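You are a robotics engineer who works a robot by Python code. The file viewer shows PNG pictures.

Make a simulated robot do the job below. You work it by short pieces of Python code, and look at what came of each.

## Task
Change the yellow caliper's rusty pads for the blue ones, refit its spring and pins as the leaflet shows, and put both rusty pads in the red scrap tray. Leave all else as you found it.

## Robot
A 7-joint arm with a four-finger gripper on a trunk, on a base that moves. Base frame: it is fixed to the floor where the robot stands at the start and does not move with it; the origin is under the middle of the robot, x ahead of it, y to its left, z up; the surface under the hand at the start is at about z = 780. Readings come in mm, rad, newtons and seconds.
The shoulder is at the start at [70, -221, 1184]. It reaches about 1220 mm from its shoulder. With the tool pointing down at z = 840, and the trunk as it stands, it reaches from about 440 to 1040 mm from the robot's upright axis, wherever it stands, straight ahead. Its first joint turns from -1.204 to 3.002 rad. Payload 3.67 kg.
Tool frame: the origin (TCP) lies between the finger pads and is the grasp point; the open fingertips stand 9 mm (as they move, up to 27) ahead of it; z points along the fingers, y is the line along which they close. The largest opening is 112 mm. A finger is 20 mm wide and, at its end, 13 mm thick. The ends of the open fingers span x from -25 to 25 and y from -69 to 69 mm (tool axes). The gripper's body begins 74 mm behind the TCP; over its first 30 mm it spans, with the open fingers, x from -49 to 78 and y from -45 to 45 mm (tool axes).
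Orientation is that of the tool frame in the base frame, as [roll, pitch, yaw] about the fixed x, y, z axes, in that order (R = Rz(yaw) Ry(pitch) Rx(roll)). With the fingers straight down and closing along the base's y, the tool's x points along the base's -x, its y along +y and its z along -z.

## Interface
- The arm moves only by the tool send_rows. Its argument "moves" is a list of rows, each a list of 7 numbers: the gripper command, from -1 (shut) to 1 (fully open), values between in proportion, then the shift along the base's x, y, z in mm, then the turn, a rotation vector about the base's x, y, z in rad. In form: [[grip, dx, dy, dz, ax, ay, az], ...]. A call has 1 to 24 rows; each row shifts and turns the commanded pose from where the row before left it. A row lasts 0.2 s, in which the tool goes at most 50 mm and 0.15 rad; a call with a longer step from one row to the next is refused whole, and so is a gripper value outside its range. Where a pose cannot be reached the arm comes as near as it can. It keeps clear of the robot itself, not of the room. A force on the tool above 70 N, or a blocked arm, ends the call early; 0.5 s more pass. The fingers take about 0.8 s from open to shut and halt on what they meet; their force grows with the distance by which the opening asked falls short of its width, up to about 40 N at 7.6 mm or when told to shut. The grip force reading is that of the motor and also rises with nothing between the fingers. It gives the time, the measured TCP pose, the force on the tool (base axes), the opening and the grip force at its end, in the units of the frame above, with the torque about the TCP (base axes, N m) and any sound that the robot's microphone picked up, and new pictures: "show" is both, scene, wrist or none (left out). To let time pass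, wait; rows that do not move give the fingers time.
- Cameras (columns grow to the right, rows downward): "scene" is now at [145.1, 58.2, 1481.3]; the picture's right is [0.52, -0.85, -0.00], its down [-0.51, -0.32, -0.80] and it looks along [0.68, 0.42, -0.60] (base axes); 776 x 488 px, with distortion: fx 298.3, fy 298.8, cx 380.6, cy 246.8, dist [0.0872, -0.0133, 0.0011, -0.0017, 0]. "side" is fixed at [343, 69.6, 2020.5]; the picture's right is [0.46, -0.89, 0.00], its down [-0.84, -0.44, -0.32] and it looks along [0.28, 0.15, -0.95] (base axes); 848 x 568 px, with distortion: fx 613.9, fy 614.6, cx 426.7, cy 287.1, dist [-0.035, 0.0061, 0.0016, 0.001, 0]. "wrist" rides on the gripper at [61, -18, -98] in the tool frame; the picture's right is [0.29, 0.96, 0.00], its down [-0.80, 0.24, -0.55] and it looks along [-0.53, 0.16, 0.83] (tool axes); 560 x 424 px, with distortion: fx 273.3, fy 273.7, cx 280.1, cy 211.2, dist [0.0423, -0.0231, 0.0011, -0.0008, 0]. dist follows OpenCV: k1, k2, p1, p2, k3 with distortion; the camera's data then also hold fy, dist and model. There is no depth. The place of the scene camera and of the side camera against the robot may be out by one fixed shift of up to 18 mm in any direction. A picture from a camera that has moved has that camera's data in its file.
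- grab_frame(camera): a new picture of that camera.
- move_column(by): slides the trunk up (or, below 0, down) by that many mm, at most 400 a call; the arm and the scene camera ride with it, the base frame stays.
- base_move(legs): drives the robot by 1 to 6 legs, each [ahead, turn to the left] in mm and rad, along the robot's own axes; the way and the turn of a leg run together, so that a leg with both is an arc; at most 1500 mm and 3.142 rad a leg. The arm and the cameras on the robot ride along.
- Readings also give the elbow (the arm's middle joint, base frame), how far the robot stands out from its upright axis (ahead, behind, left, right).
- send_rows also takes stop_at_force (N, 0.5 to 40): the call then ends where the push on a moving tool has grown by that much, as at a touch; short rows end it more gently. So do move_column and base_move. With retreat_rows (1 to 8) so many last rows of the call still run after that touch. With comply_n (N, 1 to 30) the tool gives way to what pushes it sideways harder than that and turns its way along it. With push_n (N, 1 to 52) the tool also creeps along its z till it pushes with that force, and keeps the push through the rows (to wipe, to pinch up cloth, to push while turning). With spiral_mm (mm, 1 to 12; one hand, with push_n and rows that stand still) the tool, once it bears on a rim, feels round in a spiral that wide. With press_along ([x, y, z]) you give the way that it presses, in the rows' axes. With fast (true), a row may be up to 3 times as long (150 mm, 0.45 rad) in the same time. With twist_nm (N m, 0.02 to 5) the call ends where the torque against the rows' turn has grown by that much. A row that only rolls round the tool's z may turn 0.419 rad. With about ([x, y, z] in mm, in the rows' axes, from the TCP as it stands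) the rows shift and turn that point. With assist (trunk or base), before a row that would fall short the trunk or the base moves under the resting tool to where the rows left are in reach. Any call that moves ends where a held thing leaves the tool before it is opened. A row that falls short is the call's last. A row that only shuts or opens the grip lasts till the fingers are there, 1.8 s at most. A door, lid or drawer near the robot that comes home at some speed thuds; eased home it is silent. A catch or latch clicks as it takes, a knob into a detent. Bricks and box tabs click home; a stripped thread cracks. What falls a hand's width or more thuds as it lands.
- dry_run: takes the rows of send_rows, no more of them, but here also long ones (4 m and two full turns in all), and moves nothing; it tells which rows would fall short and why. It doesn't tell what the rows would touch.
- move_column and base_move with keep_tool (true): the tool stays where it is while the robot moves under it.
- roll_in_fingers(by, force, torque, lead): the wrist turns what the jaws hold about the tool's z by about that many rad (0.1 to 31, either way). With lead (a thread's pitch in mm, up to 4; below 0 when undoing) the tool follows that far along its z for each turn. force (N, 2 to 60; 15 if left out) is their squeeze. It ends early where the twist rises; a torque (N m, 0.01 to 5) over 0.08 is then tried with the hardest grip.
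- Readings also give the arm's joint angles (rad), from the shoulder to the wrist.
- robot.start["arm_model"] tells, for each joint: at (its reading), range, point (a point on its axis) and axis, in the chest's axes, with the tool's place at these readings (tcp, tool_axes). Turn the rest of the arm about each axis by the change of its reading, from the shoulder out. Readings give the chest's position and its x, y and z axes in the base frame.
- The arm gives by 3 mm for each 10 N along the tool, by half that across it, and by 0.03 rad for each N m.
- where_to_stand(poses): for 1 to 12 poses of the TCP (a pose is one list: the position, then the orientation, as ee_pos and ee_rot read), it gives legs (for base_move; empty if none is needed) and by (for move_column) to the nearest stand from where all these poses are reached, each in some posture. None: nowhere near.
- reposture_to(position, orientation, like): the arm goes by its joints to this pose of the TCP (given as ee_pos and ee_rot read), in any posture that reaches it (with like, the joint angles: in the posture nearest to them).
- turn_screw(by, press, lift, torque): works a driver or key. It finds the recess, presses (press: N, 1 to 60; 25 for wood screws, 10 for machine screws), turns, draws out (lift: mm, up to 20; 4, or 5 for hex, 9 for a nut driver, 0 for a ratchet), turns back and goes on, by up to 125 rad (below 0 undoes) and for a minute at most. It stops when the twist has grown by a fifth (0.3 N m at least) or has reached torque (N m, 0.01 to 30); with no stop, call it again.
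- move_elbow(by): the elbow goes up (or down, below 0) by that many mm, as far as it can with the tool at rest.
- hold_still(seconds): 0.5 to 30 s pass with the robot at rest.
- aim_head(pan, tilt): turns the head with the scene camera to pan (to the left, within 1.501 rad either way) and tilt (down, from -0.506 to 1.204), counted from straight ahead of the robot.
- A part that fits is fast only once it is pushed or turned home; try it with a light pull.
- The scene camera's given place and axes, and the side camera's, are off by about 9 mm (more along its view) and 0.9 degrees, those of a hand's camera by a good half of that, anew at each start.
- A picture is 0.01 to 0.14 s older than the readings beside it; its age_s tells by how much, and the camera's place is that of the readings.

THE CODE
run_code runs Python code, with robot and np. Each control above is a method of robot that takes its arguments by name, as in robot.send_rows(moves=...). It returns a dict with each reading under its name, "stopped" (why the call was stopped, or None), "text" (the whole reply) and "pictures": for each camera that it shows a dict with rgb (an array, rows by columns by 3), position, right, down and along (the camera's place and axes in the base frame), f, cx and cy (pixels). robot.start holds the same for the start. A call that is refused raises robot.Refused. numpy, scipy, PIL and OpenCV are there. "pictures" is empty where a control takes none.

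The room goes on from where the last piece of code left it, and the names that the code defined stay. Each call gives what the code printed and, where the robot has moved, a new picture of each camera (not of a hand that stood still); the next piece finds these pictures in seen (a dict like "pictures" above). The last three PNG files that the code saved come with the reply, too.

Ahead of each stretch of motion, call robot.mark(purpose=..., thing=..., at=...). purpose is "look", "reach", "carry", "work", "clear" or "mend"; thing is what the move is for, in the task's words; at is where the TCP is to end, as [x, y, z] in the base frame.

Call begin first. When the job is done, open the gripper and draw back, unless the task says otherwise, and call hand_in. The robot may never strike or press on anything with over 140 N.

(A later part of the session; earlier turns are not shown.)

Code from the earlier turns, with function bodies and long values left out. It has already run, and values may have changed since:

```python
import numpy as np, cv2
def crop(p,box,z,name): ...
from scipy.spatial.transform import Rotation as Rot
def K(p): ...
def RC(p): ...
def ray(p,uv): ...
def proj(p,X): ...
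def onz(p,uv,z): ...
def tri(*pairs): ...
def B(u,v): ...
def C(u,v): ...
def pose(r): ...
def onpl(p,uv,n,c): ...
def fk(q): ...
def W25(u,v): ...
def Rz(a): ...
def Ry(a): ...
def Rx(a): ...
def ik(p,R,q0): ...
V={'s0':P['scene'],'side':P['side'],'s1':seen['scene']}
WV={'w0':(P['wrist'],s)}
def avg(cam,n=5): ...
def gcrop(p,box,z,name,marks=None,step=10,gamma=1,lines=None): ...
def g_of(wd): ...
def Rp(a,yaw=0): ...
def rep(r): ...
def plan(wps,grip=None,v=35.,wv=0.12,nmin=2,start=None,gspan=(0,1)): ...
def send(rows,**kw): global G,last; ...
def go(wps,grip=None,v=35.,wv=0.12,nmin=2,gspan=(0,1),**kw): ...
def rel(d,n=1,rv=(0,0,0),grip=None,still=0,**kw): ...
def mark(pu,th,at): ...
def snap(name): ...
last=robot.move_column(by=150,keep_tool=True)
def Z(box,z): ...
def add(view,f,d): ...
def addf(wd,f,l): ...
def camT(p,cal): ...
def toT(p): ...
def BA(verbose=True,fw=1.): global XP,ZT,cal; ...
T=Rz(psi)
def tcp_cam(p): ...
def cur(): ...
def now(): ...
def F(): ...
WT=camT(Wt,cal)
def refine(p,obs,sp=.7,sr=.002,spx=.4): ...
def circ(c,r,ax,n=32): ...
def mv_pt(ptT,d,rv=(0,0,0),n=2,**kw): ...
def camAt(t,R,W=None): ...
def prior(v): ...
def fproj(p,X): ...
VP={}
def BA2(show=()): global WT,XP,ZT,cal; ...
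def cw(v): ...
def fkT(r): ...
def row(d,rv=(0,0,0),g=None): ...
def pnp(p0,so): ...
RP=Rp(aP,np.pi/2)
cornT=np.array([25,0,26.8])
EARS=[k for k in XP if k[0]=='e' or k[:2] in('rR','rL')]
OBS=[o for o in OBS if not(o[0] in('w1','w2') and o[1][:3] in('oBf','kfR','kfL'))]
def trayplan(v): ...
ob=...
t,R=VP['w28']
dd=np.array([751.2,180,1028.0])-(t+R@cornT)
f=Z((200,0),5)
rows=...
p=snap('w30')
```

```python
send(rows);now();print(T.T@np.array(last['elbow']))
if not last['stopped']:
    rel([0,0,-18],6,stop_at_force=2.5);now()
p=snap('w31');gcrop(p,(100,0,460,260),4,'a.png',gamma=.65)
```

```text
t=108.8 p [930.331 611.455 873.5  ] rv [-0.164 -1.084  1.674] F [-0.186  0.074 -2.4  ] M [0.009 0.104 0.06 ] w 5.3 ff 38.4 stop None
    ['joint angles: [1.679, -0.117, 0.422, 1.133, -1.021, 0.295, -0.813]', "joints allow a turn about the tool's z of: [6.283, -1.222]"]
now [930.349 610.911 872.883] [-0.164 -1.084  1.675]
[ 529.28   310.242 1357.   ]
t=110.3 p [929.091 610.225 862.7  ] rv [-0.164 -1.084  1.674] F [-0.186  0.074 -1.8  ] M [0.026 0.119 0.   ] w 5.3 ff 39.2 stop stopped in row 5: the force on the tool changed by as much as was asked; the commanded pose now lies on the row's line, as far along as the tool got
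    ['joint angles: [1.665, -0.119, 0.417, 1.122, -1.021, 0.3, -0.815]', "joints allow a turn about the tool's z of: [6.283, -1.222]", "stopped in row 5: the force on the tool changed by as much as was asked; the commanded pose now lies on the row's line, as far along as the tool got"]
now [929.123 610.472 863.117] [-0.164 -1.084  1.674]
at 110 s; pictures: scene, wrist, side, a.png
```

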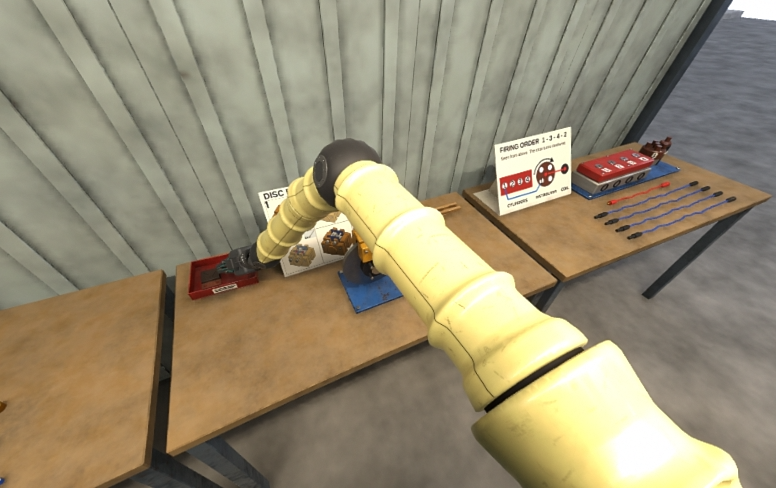

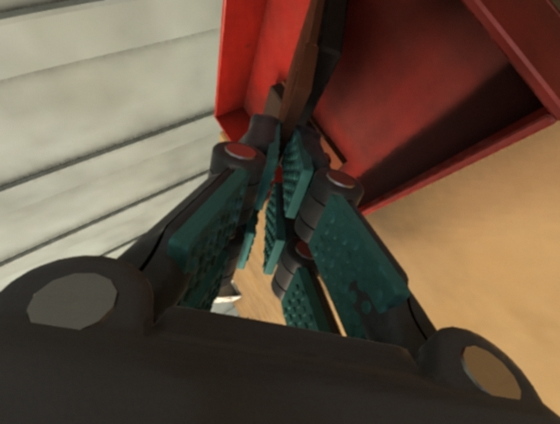

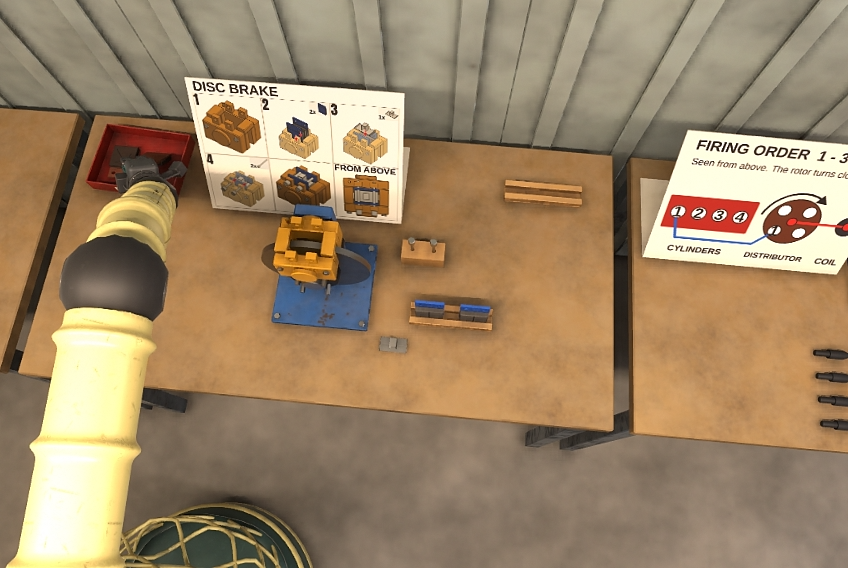

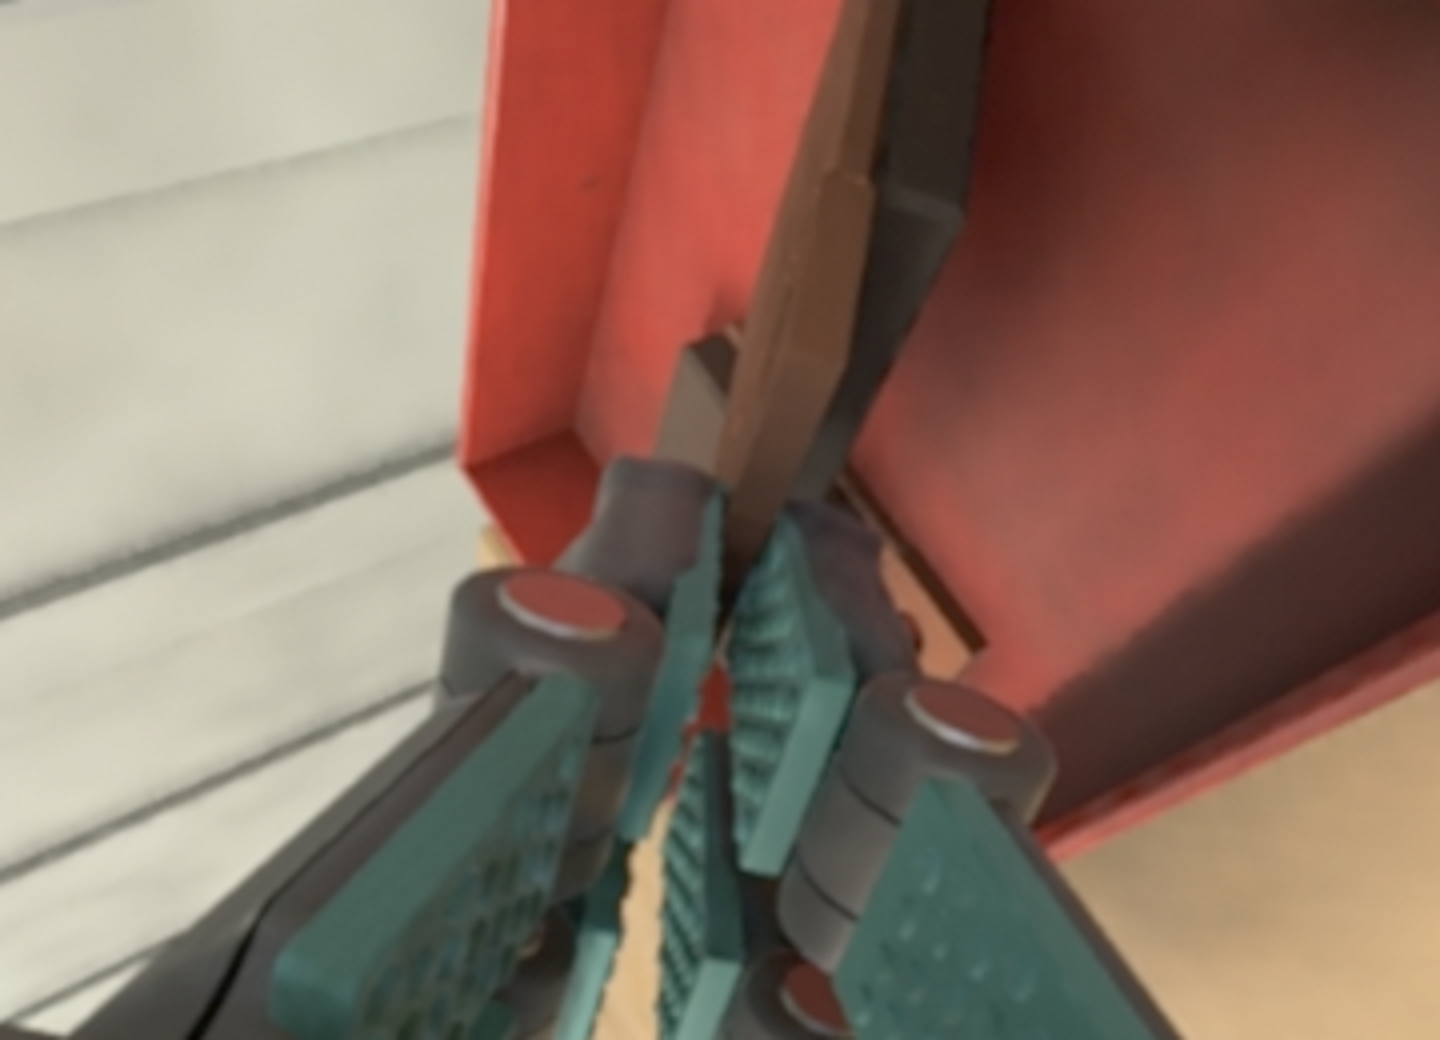

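```python
t,R=cur()
mark('clear','rear rusty pad',t+[-30,0,10])
send([row([-2,0,0],g=g_of(14)),row([-5,0,0],g=g_of(22)),row([-9,0,2],g=g_of(22)),row([-14,0,8],g=g_of(22))])
RV=Rp(0,np.pi/2)
mark('reach','first blue pad',[686.8,-42.1,880])
rows=plan([([800,540,1000],Ry(-.5)@Rp(.45,np.pi/2)),([680,300,1085],Ry(-.15)@Rp(.15,np.pi/2)),([655,100,1065],RV),([682,-25,965],RV),([686.8,-42.1,910],RV)],v=42,grip=g_of(22))
print(len(rows),robot.dry_run(moves=rows[:24])['text'])
send(rows);now()
p=snap('w32');gcrop(p,(150,0,400,230),5,'a.png',gamma=.75,marks=proj(cw('w32'),[XP[k] for k in('bLL','bLR','bRL')]))
```

```text
t=111.5 p [900.397 611.369 874.6  ] rv [-0.165 -1.083  1.671] F [-0.48 -0.67 -0.3 ] M [ 0.006 -0.013  0.01 ] w 22.0 ff 0.0 stop None
    ['joint angles: [1.735, -0.15, 0.353, 1.244, -0.86, 0.38, -0.901]', "joints allow a turn about the tool's z of: [6.283, -0.873]"]
23 every row is in reach
t=116.6 p [686.904 -40.84  909.9  ] rv [-0.003  0.004  1.572] F [ 0.147  0.372 -0.3  ] M [-0.013 -0.006 -0.03 ] w 22.0 ff 0.1 stop None
    ['joint angles: [2.042, 0.654, 0.234, 1.518, -0.878, -0.672, -1.401]', "joints allow a turn about the tool's z of: [5.76, -1.745]"]
now [687.459 -41.103 909.389] [-0.004  0.005  1.572]
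at 117 s; pictures: scene, wrist, side, a.png
```

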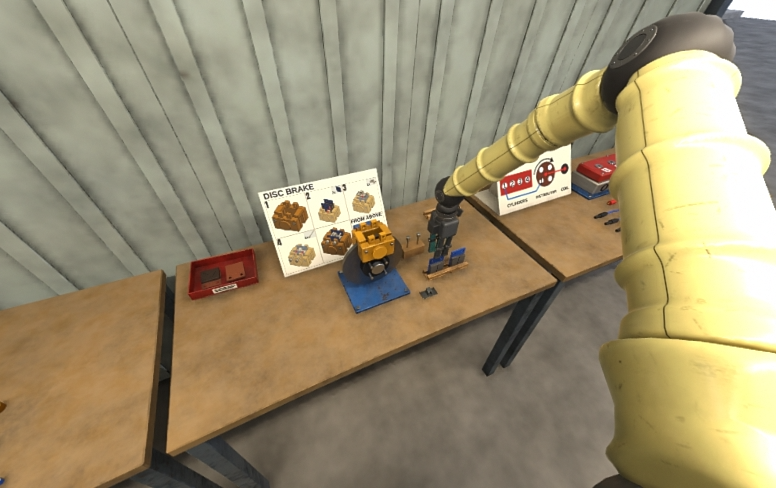

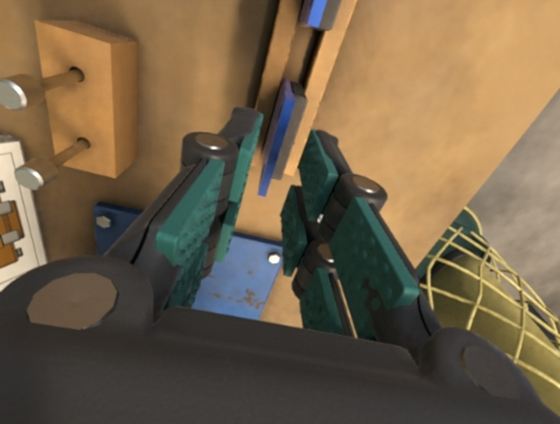

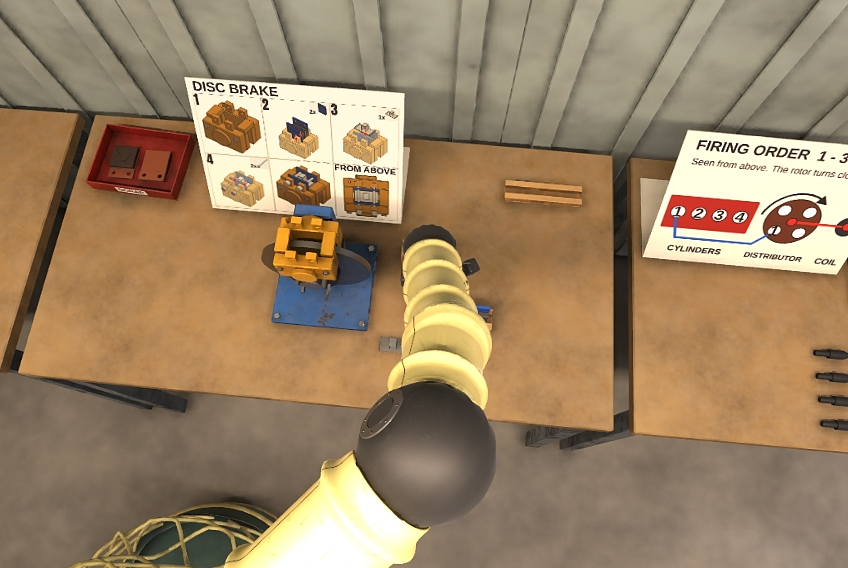

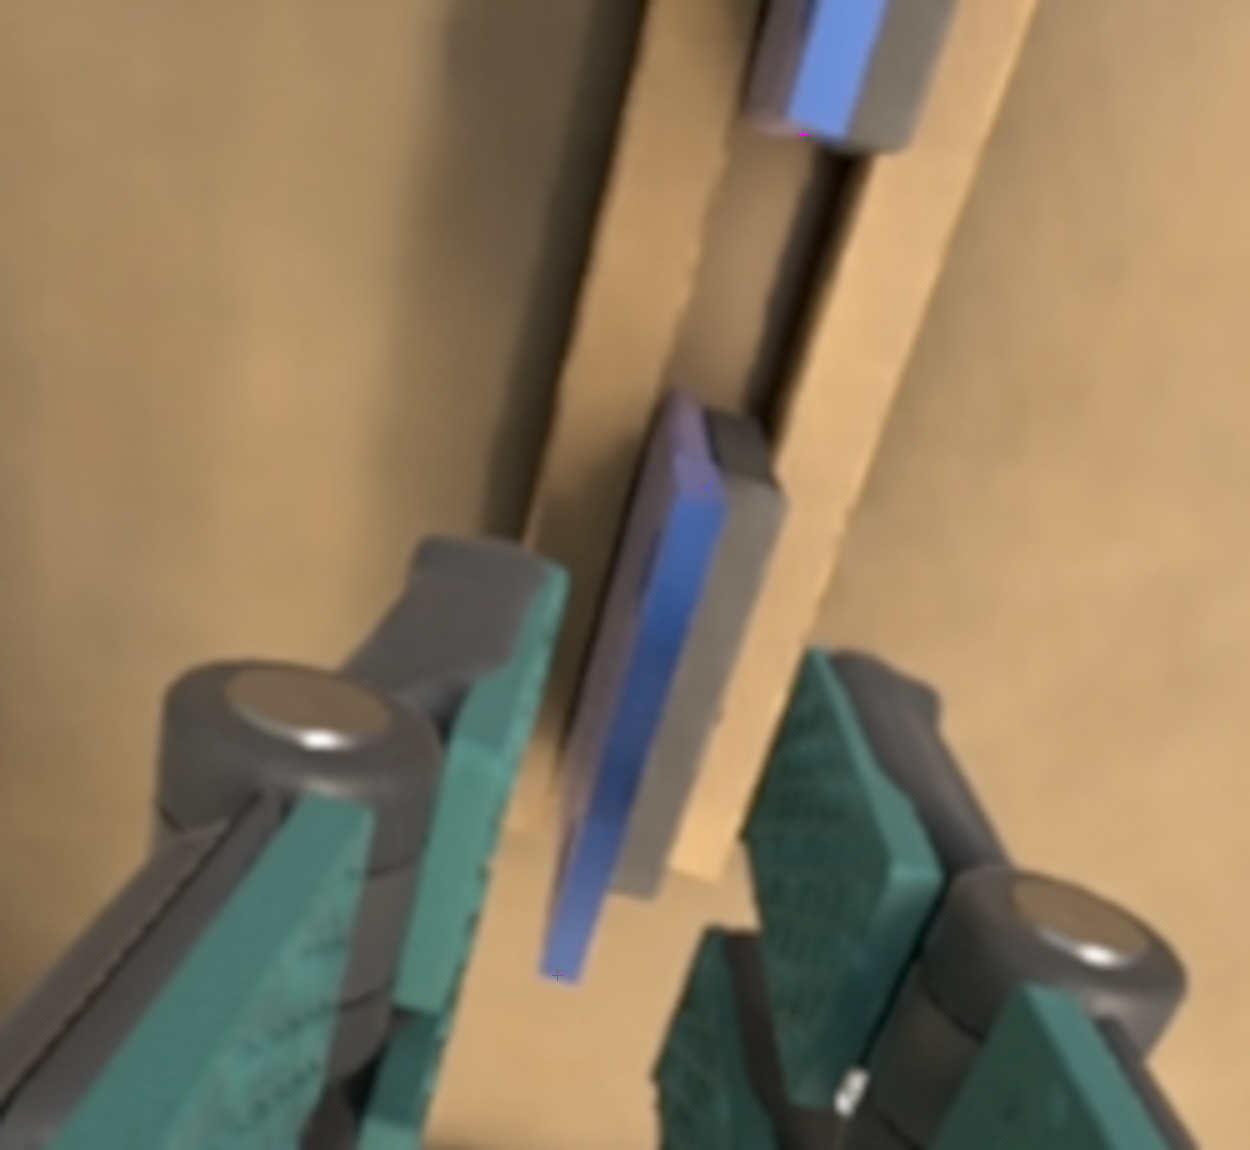

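```python
f=Z((150,0),5)
add('w32',f,dict(bLR=(700,502),bLL=(558,979),bRL=(816,131),rkFL=(716,884)))
OBS+= [('w32','hR',np.array([77,75.])),('w32','hL',np.array([82.5,144.]))]
d,vs=BA2(['bLL','bLR','bRL','bRR','hR','hL'])
t,R=VP['w32'];q=cw('w32');zt=XP['bLL'][2]
a,b=onz(q,f(700,502),zt),onz(q,f(558,979),zt);print(a,b,np.linalg.norm(a-b),t)
dd=(a+b)/2+[0,0,26.5-6.7]-t;rv=Rot.from_matrix(RV@R.T).as_rotvec();print(dd,rv)
assert np.abs(dd[:2]).max()<4
send([row([dd[0]/2,dd[1]/2,dd[2]/6],rv/4)]*2+[row([0,0,dd[2]/6])]*4,stop_at_force=5)
if not last['stopped']:
    rel([0,0,0],grip=-1,still=1);now()
    p=snap('w33');gcrop(p,(150,0,400,230),5,'a.png',gamma=.75)
    if 3.5<last['width']<6.5:
        mark('carry','first blue pad',[751.2,182.6,1062])
        rel([0,0,30],6,stop_at_force=10);now()
        p=snap('w34');gcrop(p,(230,50,350,200),8,'b.png',gamma=.75)
```

```text
cal [3.922 3.842 1.305] [ 0.354  0.027 -0.184] [ 0.176  0.348  0.437 26.518 25.719 22.912  8.938] rms 0.8830625099291154
bLL [686.763 -12.769 860.184]
bLR [686.799 -71.204 860.205]
bRL [ 686.5   -103.071  860.214]
bRR [ 686.774 -161.228  860.202]
hR [811.285 -39.401 819.156]
hL [811.386   5.515 819.202]
[686.863 -71.078 860.184] [686.793 -12.996 860.184] 58.08220628276479 [687.219 -41.294 908.616]
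[ -0.39   -0.742 -28.633] [ 0.006 -0.002 -0.001]
t=118.2 p [686.91  -42.456 879.6  ] rv [-0.003  0.004  1.572] F [-1.321  0.738 -0.7  ] M [ 0.019 -0.007  0.01 ] w 22.0 ff 0.1 stop None
    ['joint angles: [1.988, 0.648, 0.241, 1.494, -0.876, -0.641, -1.405]', "joints allow a turn about the tool's z of: [5.76, -1.745]"]
t=119.2 p [686.465 -42.494 881.   ] rv [-0.004  0.001  1.572] F [-0.093  0.037  1.4  ] M [ 0.043 -0.028  0.02 ] w 5.1 ff 39.6 stop None
    ['mean force: [-0.28, -0.21, 1.72]', 'joint angles: [1.99, 0.649, 0.243, 1.494, -0.876, -0.642, -1.408]', "joints allow a turn about the tool's z of: [5.76, -1.745]"]
now [686.821 -42.355 880.873] [-0.004  0.001  1.572]
t=120.9 p [687.356 -42.417 910.1  ] rv [-0.003  0.004  1.572] F [-0.891 -0.077 -1.7  ] M [ 0.011 -0.026 -0.01 ] w 5.1 ff 38.8 stop None
    ['joint angles: [2.046, 0.653, 0.229, 1.518, -0.871, -0.67, -1.408]', "joints allow a turn about the tool's z of: [5.76, -1.745]"]
now [687.835 -42.923 910.49 ] [-0.004  0.004  1.571]
at 121 s; pictures: scene, wrist, side, a.png, b.png
```

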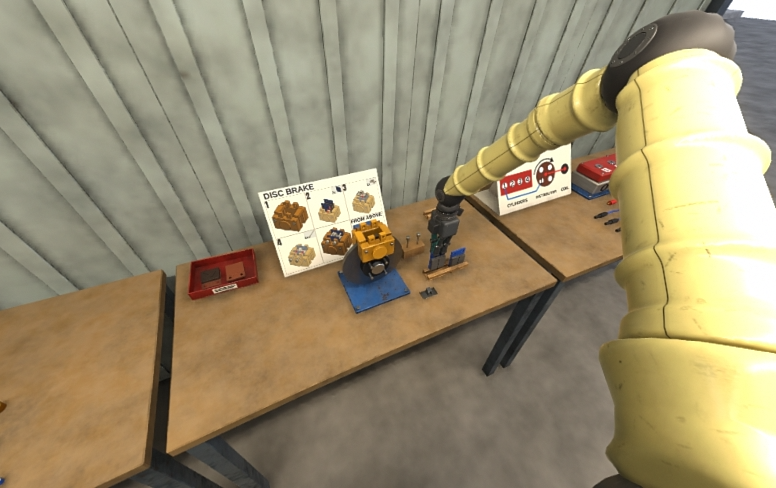

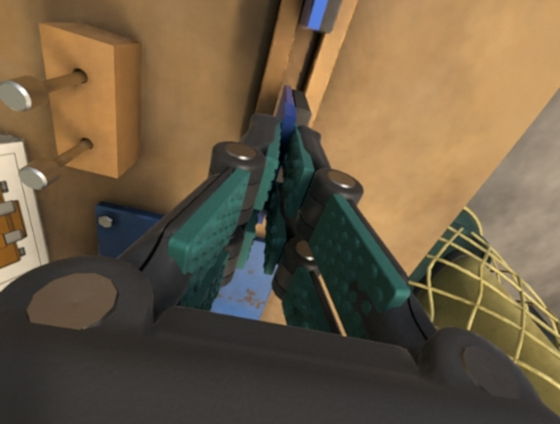

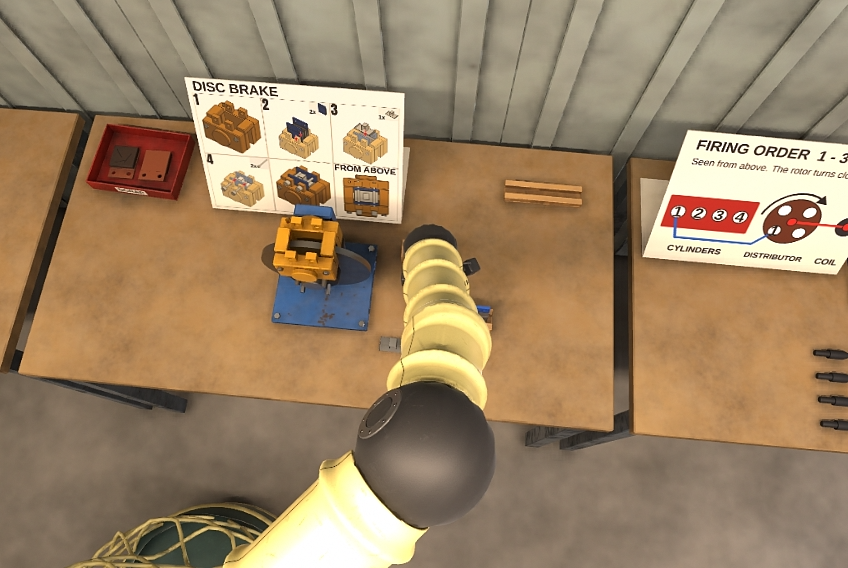

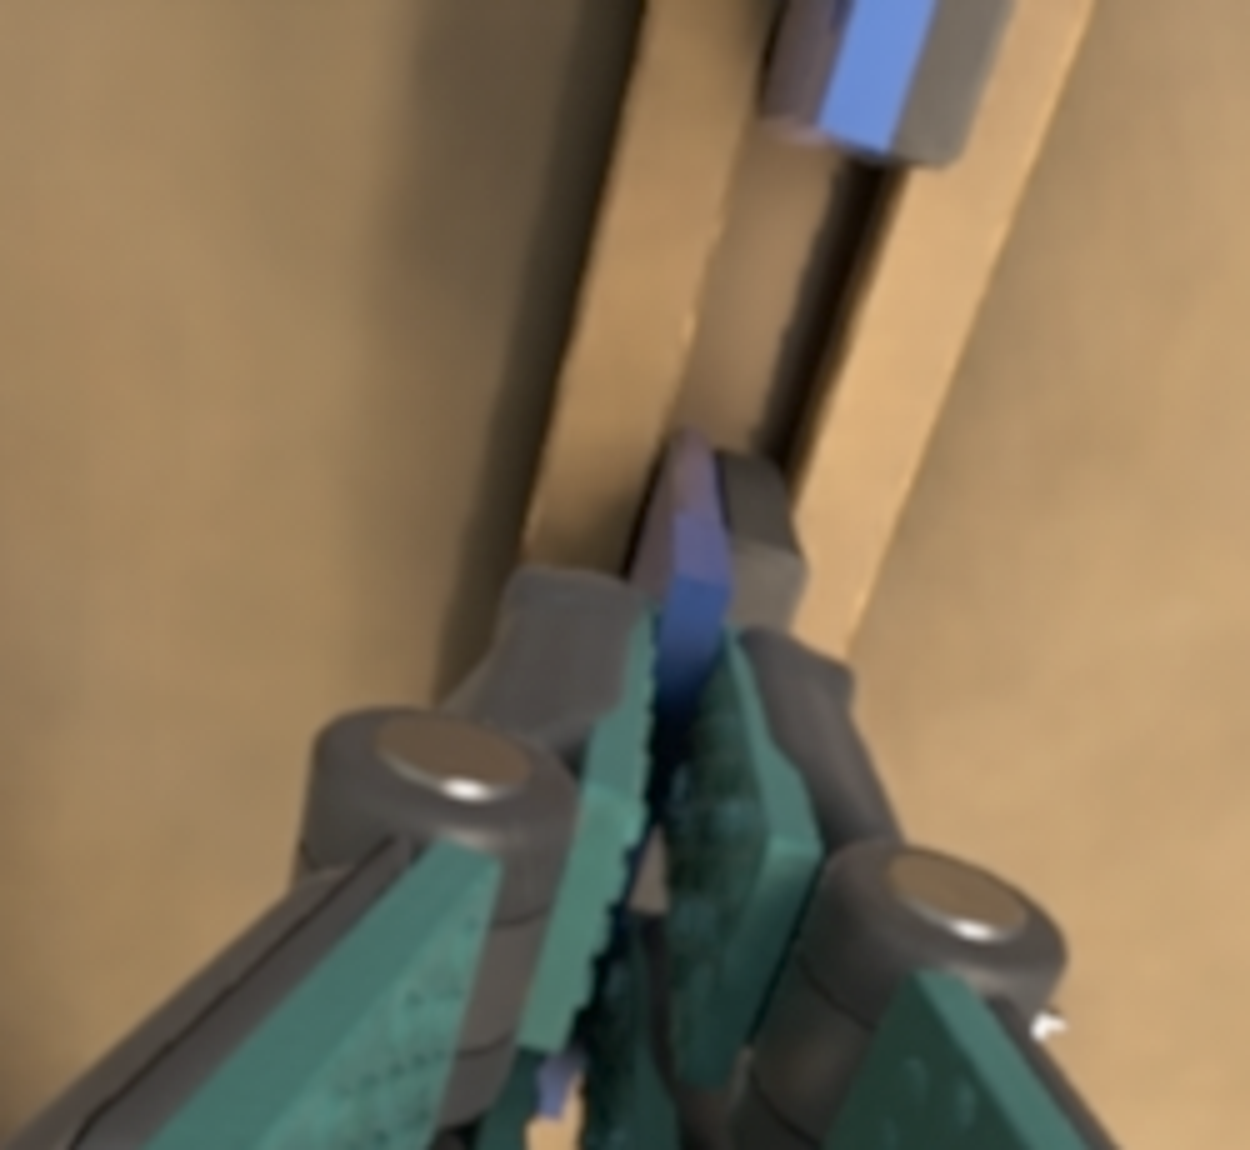

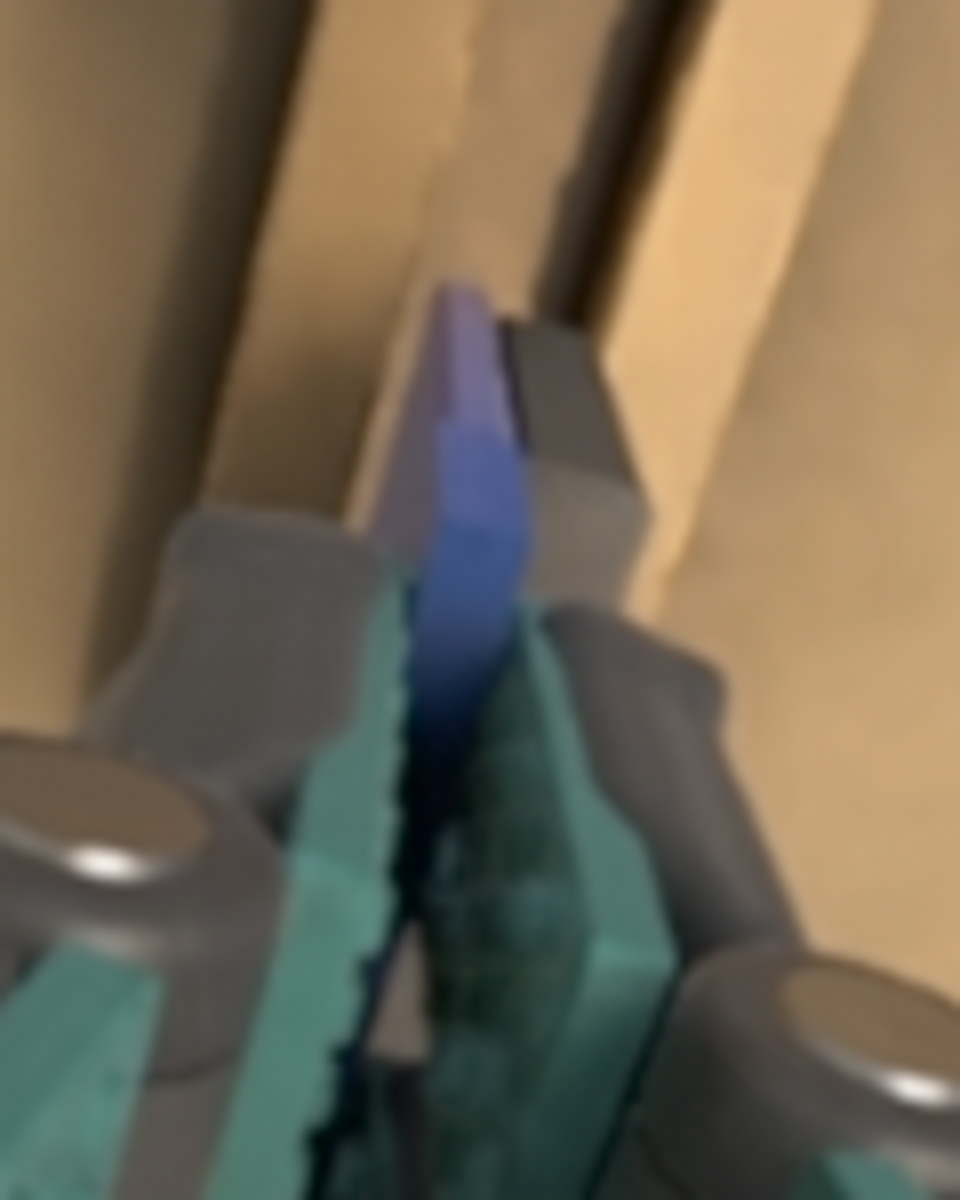

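```python
f8=Z((230,50),8)
print(onz(WT,f8(481,530),20.2),onz(WT,f8(465,285),97),onz(WT,f(551,1118),20.2),'lining',onz(WT,f8(648,495),42),onz(WT,f8(588,330),95))
go([([690,-22,1020],RV),([718,65,1132],RV),([742,140,1148],RV),([751.2,182.6,1140],RV)],v=32);now()
p=snap('w35');gcrop(p,(210,30,400,200),7,'a.png',gamma=.7,marks=proj(cw('w35'),[XP[k] for k in EARS]))
V['side35']=avg('side');V['sc35']=avg('scene')
gcrop(V['sc35'],(335,185,415,275),12,'b.png',gamma=.8);gcrop(V['side35'],(260,180,360,290),10,'c.png',gamma=.8)
```

```text
[29.02  -0.408 20.2  ] [28.41   0.899 97.   ] [-29.024   1.234  20.2  ] lining [28.637 11.248 42.   ] [28.376 11.395 95.   ]
t=124.5 p [ 752.335  184.175 1140.2  ] rv [ 0.008 -0.003  1.574] F [ 0.486 -0.945 -1.8  ] M [-0.011 -0.028 -0.05 ] w 5.1 ff 38.9 stop None
    ['joint angles: [2.304, 0.4, 0.382, 1.6, -0.707, -0.911, -1.196]', "joints allow a turn about the tool's z of: [4.189, -2.094]"]
now [ 752.685  183.674 1140.307] [ 0.006 -0.003  1.573]
at 125 s; pictures: scene, wrist, side, a.png, b.png, c.png
```

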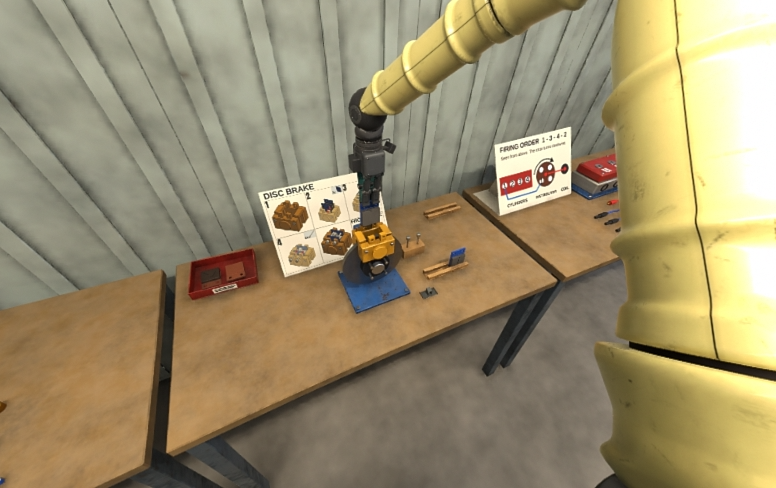

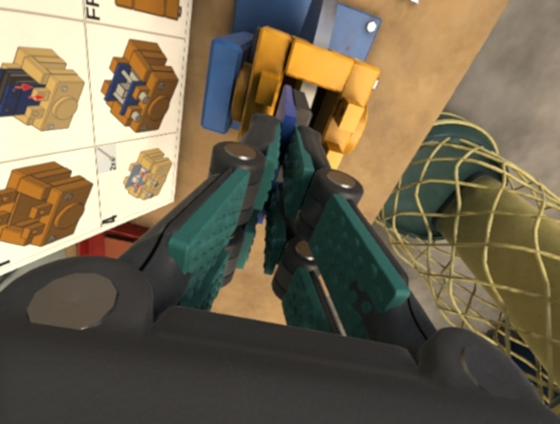

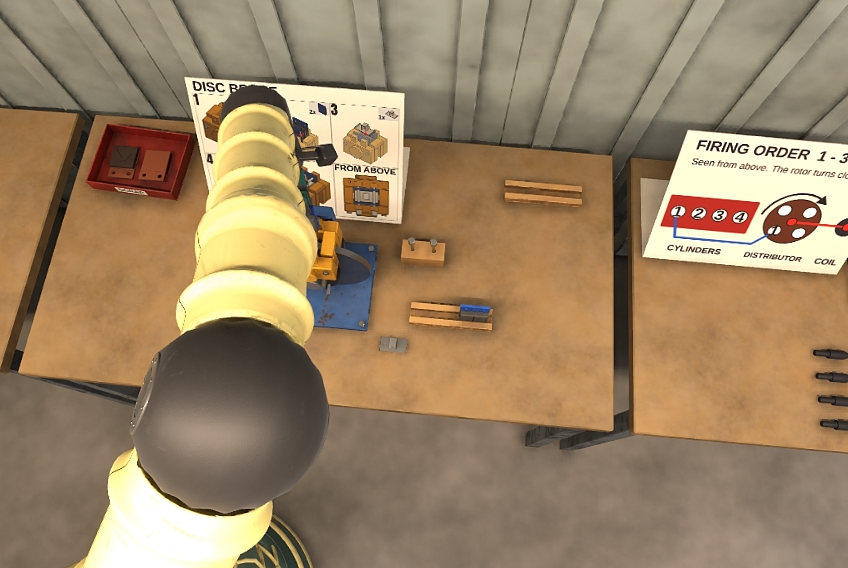

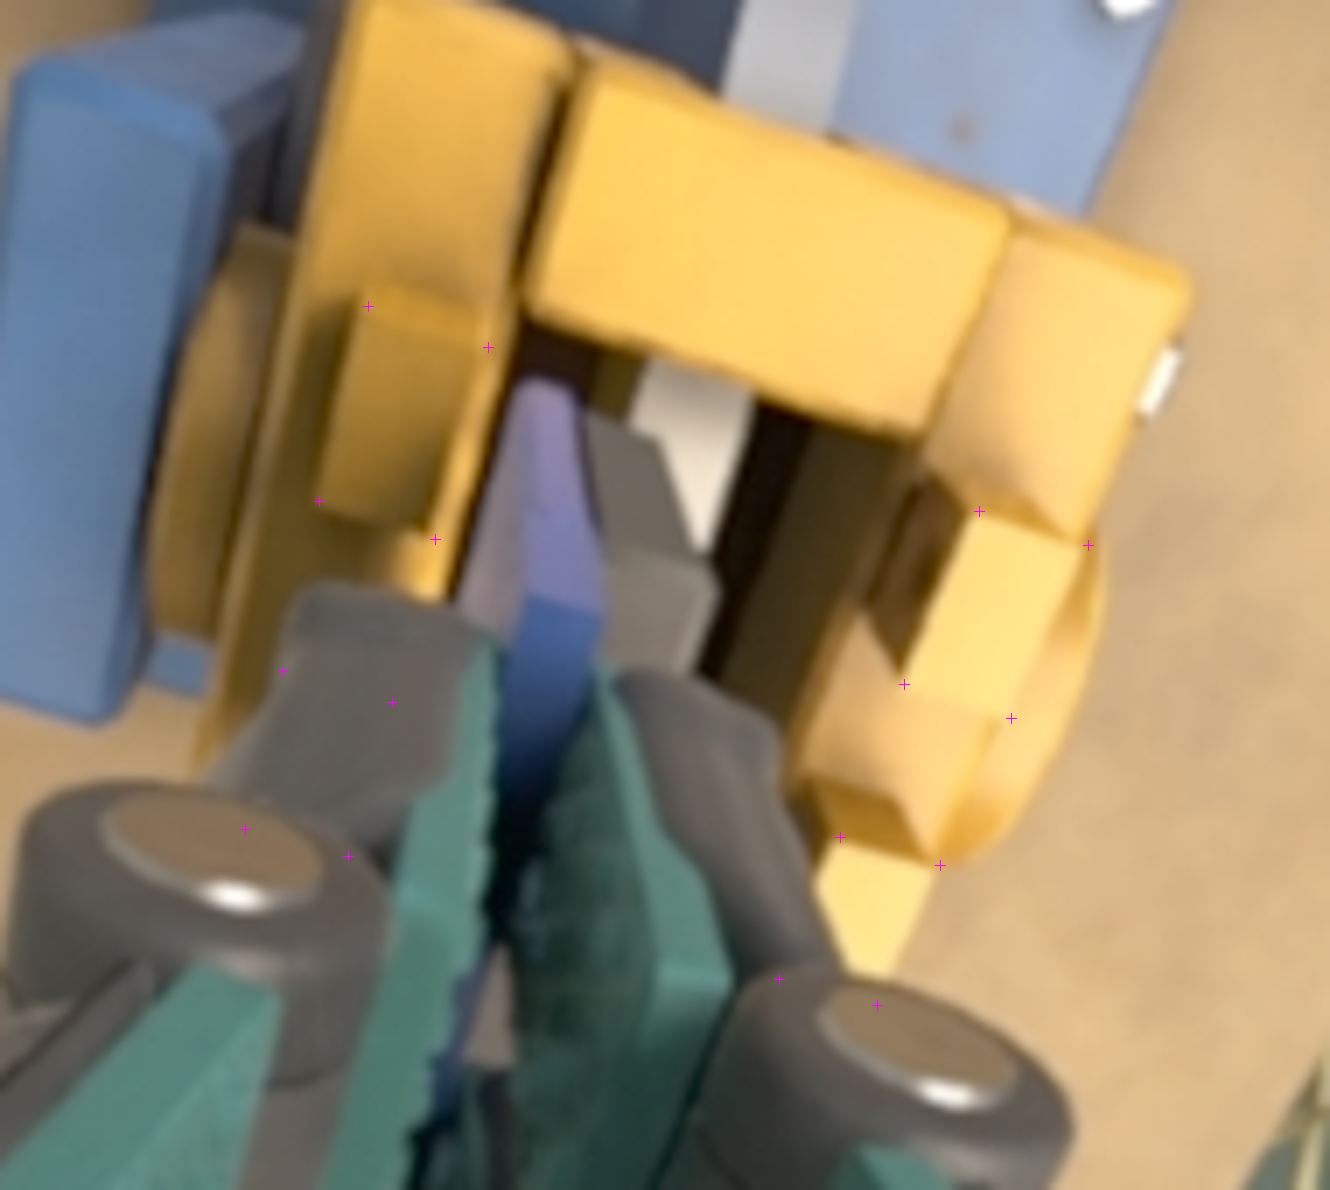

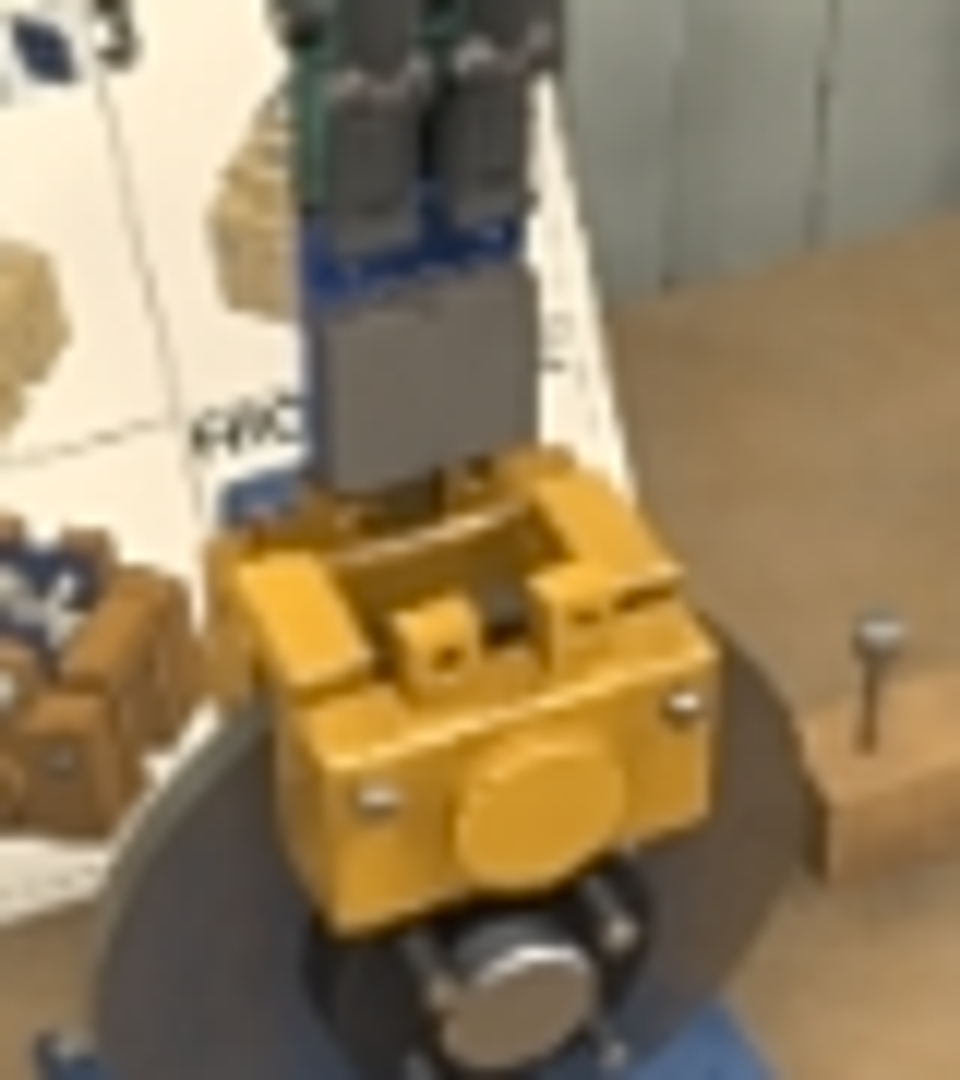

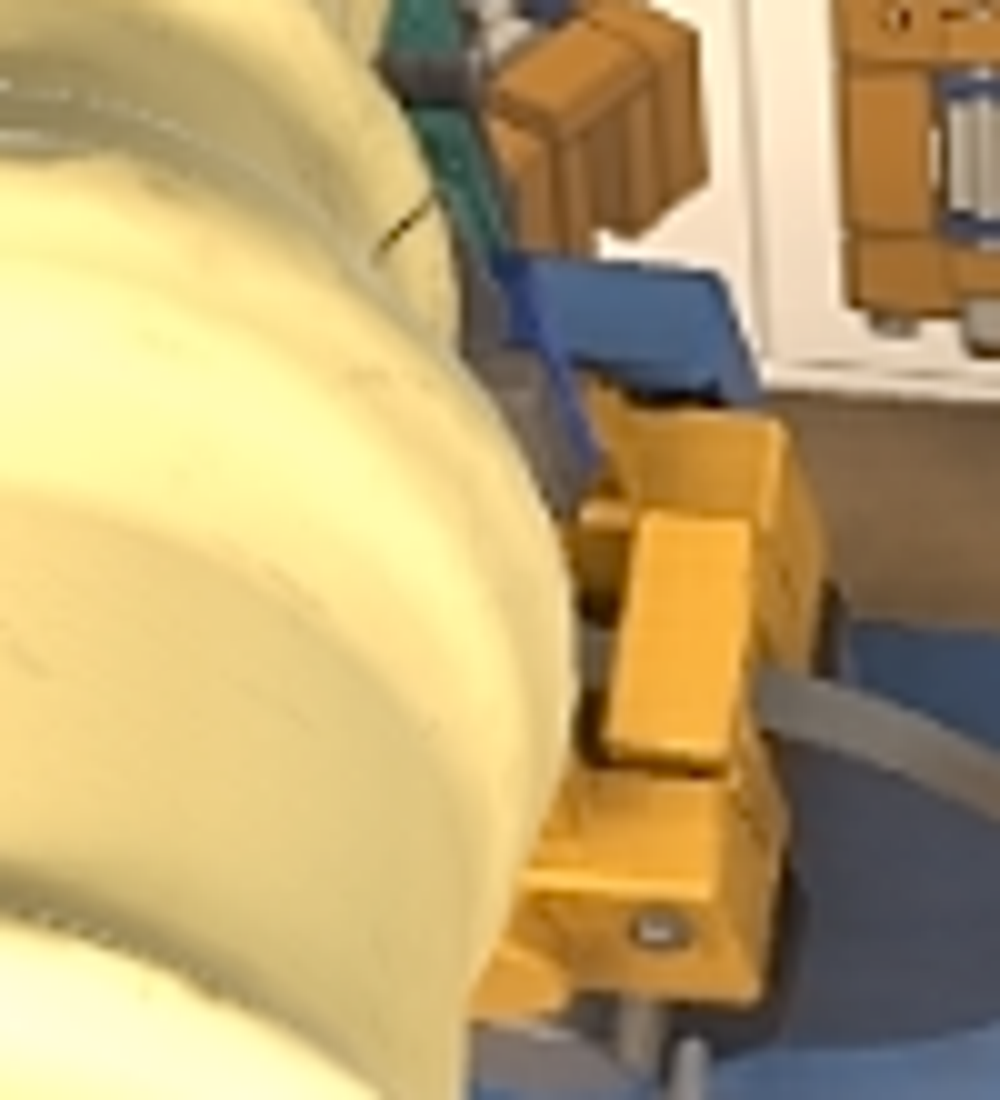

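```python
f7=Z((210,30),7)
ob=dict(rRbi=(316,503),rRfi=(427,536),eRbo=(969,509),eRfo=(1080,543),eRbi=(897,682),eLbi=(832,836),eLfi=(935,864))
q,t,R=refine(p,[(k,f7(*v)) for k,v in ob.items()]+[('lBL',(175.5,199.5))],sp=1.2,sr=.003);add('w35',f7,ob)
print(Rot.from_matrix(R@RV.T).as_rotvec())
print('w32 bottom',onz(cw('w32'),Z((150,0),5)(683,390),783.5))
print('pad bottom',onz(q,f7(547,383),t[2]-97),'top',onz(q,f7(563,606),t[2]-20.2),'lin',onz(q,f7(660,440),t[2]-95))
print('bridge',onz(q,f7(530,318),1020),onz(q,f7(900,440),1020),'wall',onz(q,f7(517,335),1010.5),onz(q,f7(445,598),1010.5),'disc',onz(q,f7(628,425),1005),onz(q,f7(712,545),1007))
```

```text
refine [ 1.967  0.536 -0.889  0.004  0.004  0.   ] res [-0.2 -0.4  0.4  0.4  0.3  0.1 -0.1  0.2 -0.1  0.1  0.2 -0.3 -0.2 -0.3 -0.5  0.4] tcp [ 751.547  183.048 1141.697]
[ 0.01  -0.003  0.   ]
w32 bottom [686.64  -70.775 783.5  ]
pad bottom [ 751.085  155.056 1044.697] top [ 751.89   154.248 1121.497] lin [ 739.637  156.349 1046.697]
bridge [ 752.858  153.662 1020.   ] [ 711.683  153.565 1020.   ] wall [ 753.204  156.904 1010.5  ] [ 753.212  185.607 1010.5  ] disc [ 738.2    162.849 1005.   ] [ 724.893  171.909 1007.   ]
at 125 s; pictures: none, as the robot has not moved
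```

```python
mv_pt([0,0,97],[.2,-1.35,-18],[-.009,-.007,-.004],n=4,stop_at_force=4);now()
p=snap('w36');gcrop(p,(210,30,400,200),7,'a.png',gamma=.7,marks=proj(cw('w36'),[XP[k] for k in EARS]))
```

```text
t=125.7 p [ 749.35   182.883 1122.   ] rv [-0.007  0.001  1.566] F [ 0.409 -0.054 -2.7  ] M [-0.007 -0.019 -0.01 ] w 5.1 ff 39.0 stop None
    ['joint angles: [2.288, 0.387, 0.367, 1.611, -0.719, -0.876, -1.176]', "joints allow a turn about the tool's z of: [4.189, -2.094]"]
now [ 750.224  182.607 1122.188] [-0.007  0.001  1.565]
at 126 s; pictures: scene, wrist, side, a.png
```

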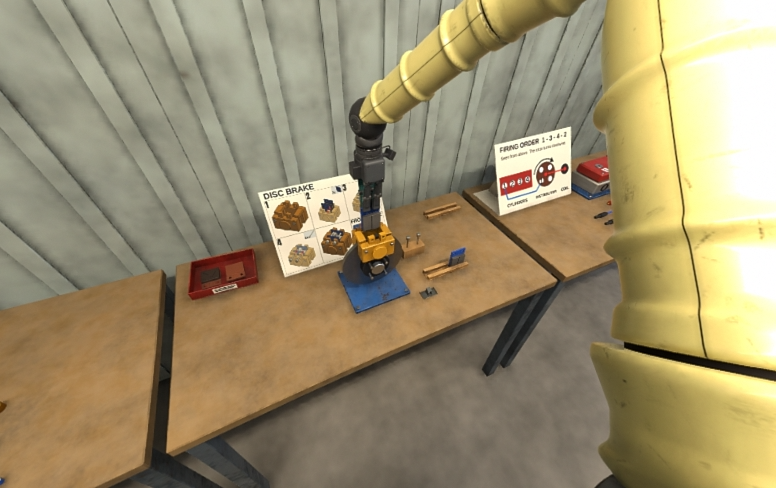

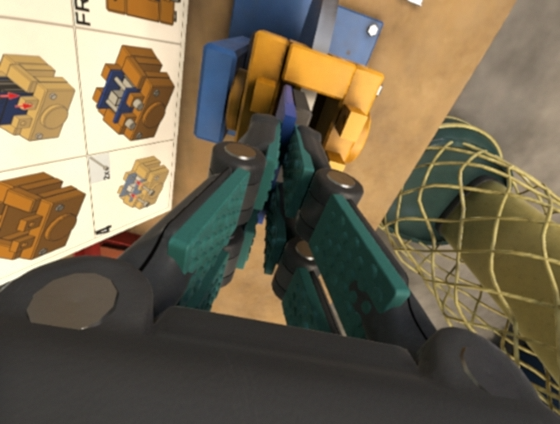

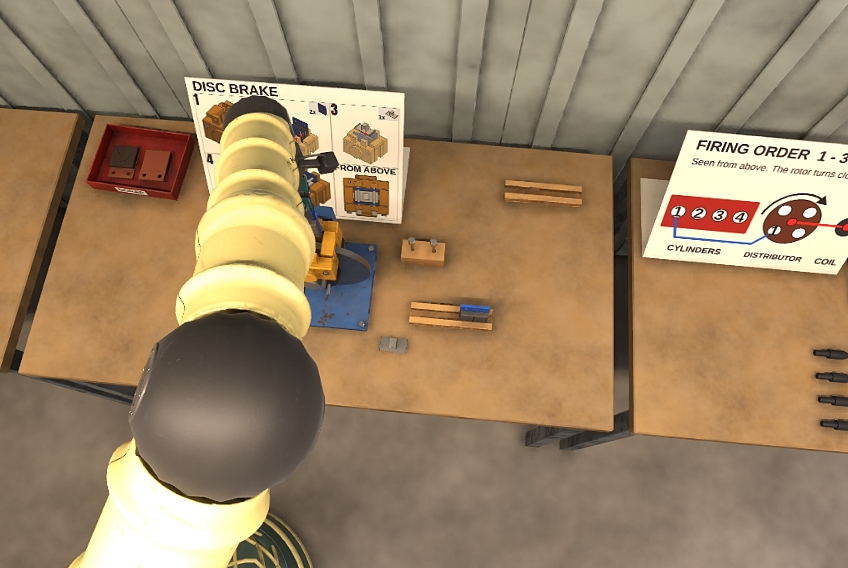

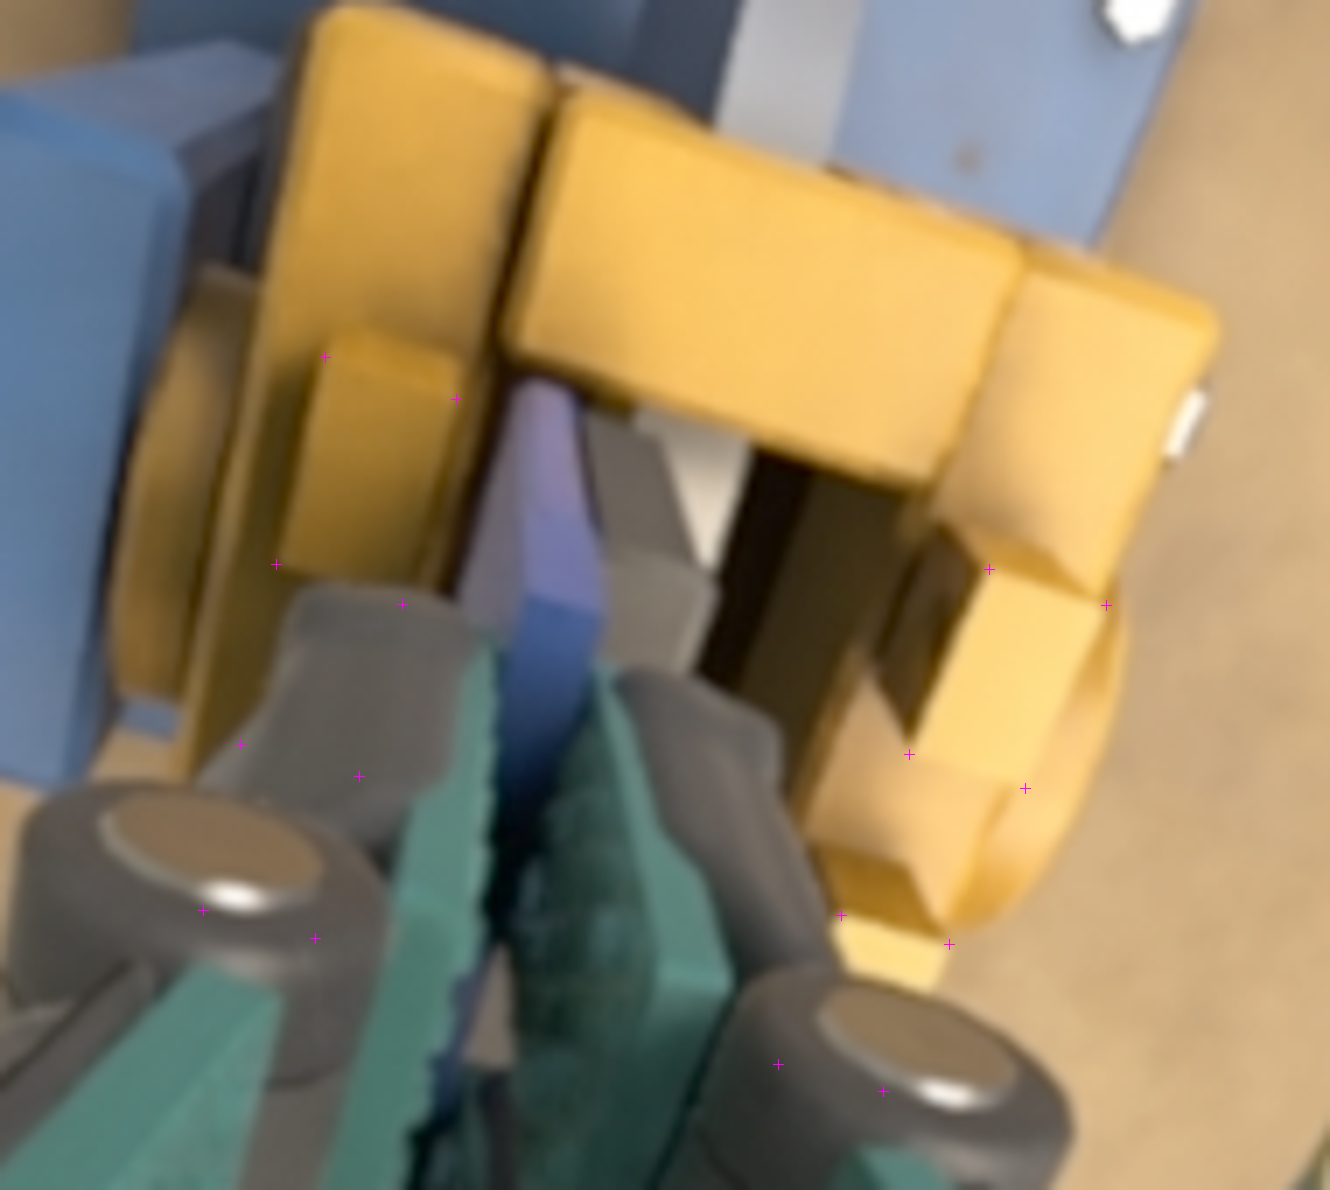

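```python
ob=dict(rRbo=(327,357),rRfo=(456,399),rRbi=(277,564),eRbo=(987,565),eRfo=(1105,602),eRbi=(907,750),eLbi=(840,911),eLfi=(949,941))
q,t,R=refine(p,[(k,f7(*v)) for k,v in ob.items()],sp=1.2,sr=.002);add('w36',f7,ob)
print(Rot.from_matrix(R@RV.T).as_rotvec())
print('pad bottom',onz(q,f7(547,383),t[2]-97),'top',onz(q,f7(563,606),t[2]-20.2),'lin',onz(q,f7(660,440),t[2]-95))
print('bridge',onz(q,f7(515,365),1020),onz(q,f7(915,490),1020),'wall',onz(q,f7(492,385),1010.5),onz(q,f7(437,595),1010.5),'disc',onz(q,f7(634,415),1005),onz(q,f7(714,560),1007))
```

```text
refine [ 0.994  0.861 -0.174  0.    -0.    -0.001] res [-0.1 -0.1  0.  -0.2  0.1 -0.2 -0.   0.3 -0.1  0.1  0.1  0.1  0.1  0.1 -0.1 -0.1] tcp [ 749.932  182.683 1123.021]
[-0.005 -0.004 -0.006]
pad bottom [ 749.348  153.267 1026.021] top [ 750.05   153.68  1102.821] lin [ 737.885  154.669 1028.021]
bridge [ 752.337  153.49  1020.   ] [ 711.134  153.242 1020.   ] wall [ 753.56   157.209 1010.5  ] [ 753.539  178.436 1010.5  ] disc [ 738.328  156.642 1005.   ] [ 725.735  167.514 1007.   ]
at 126 s; pictures: none, as the robot has not moved
```

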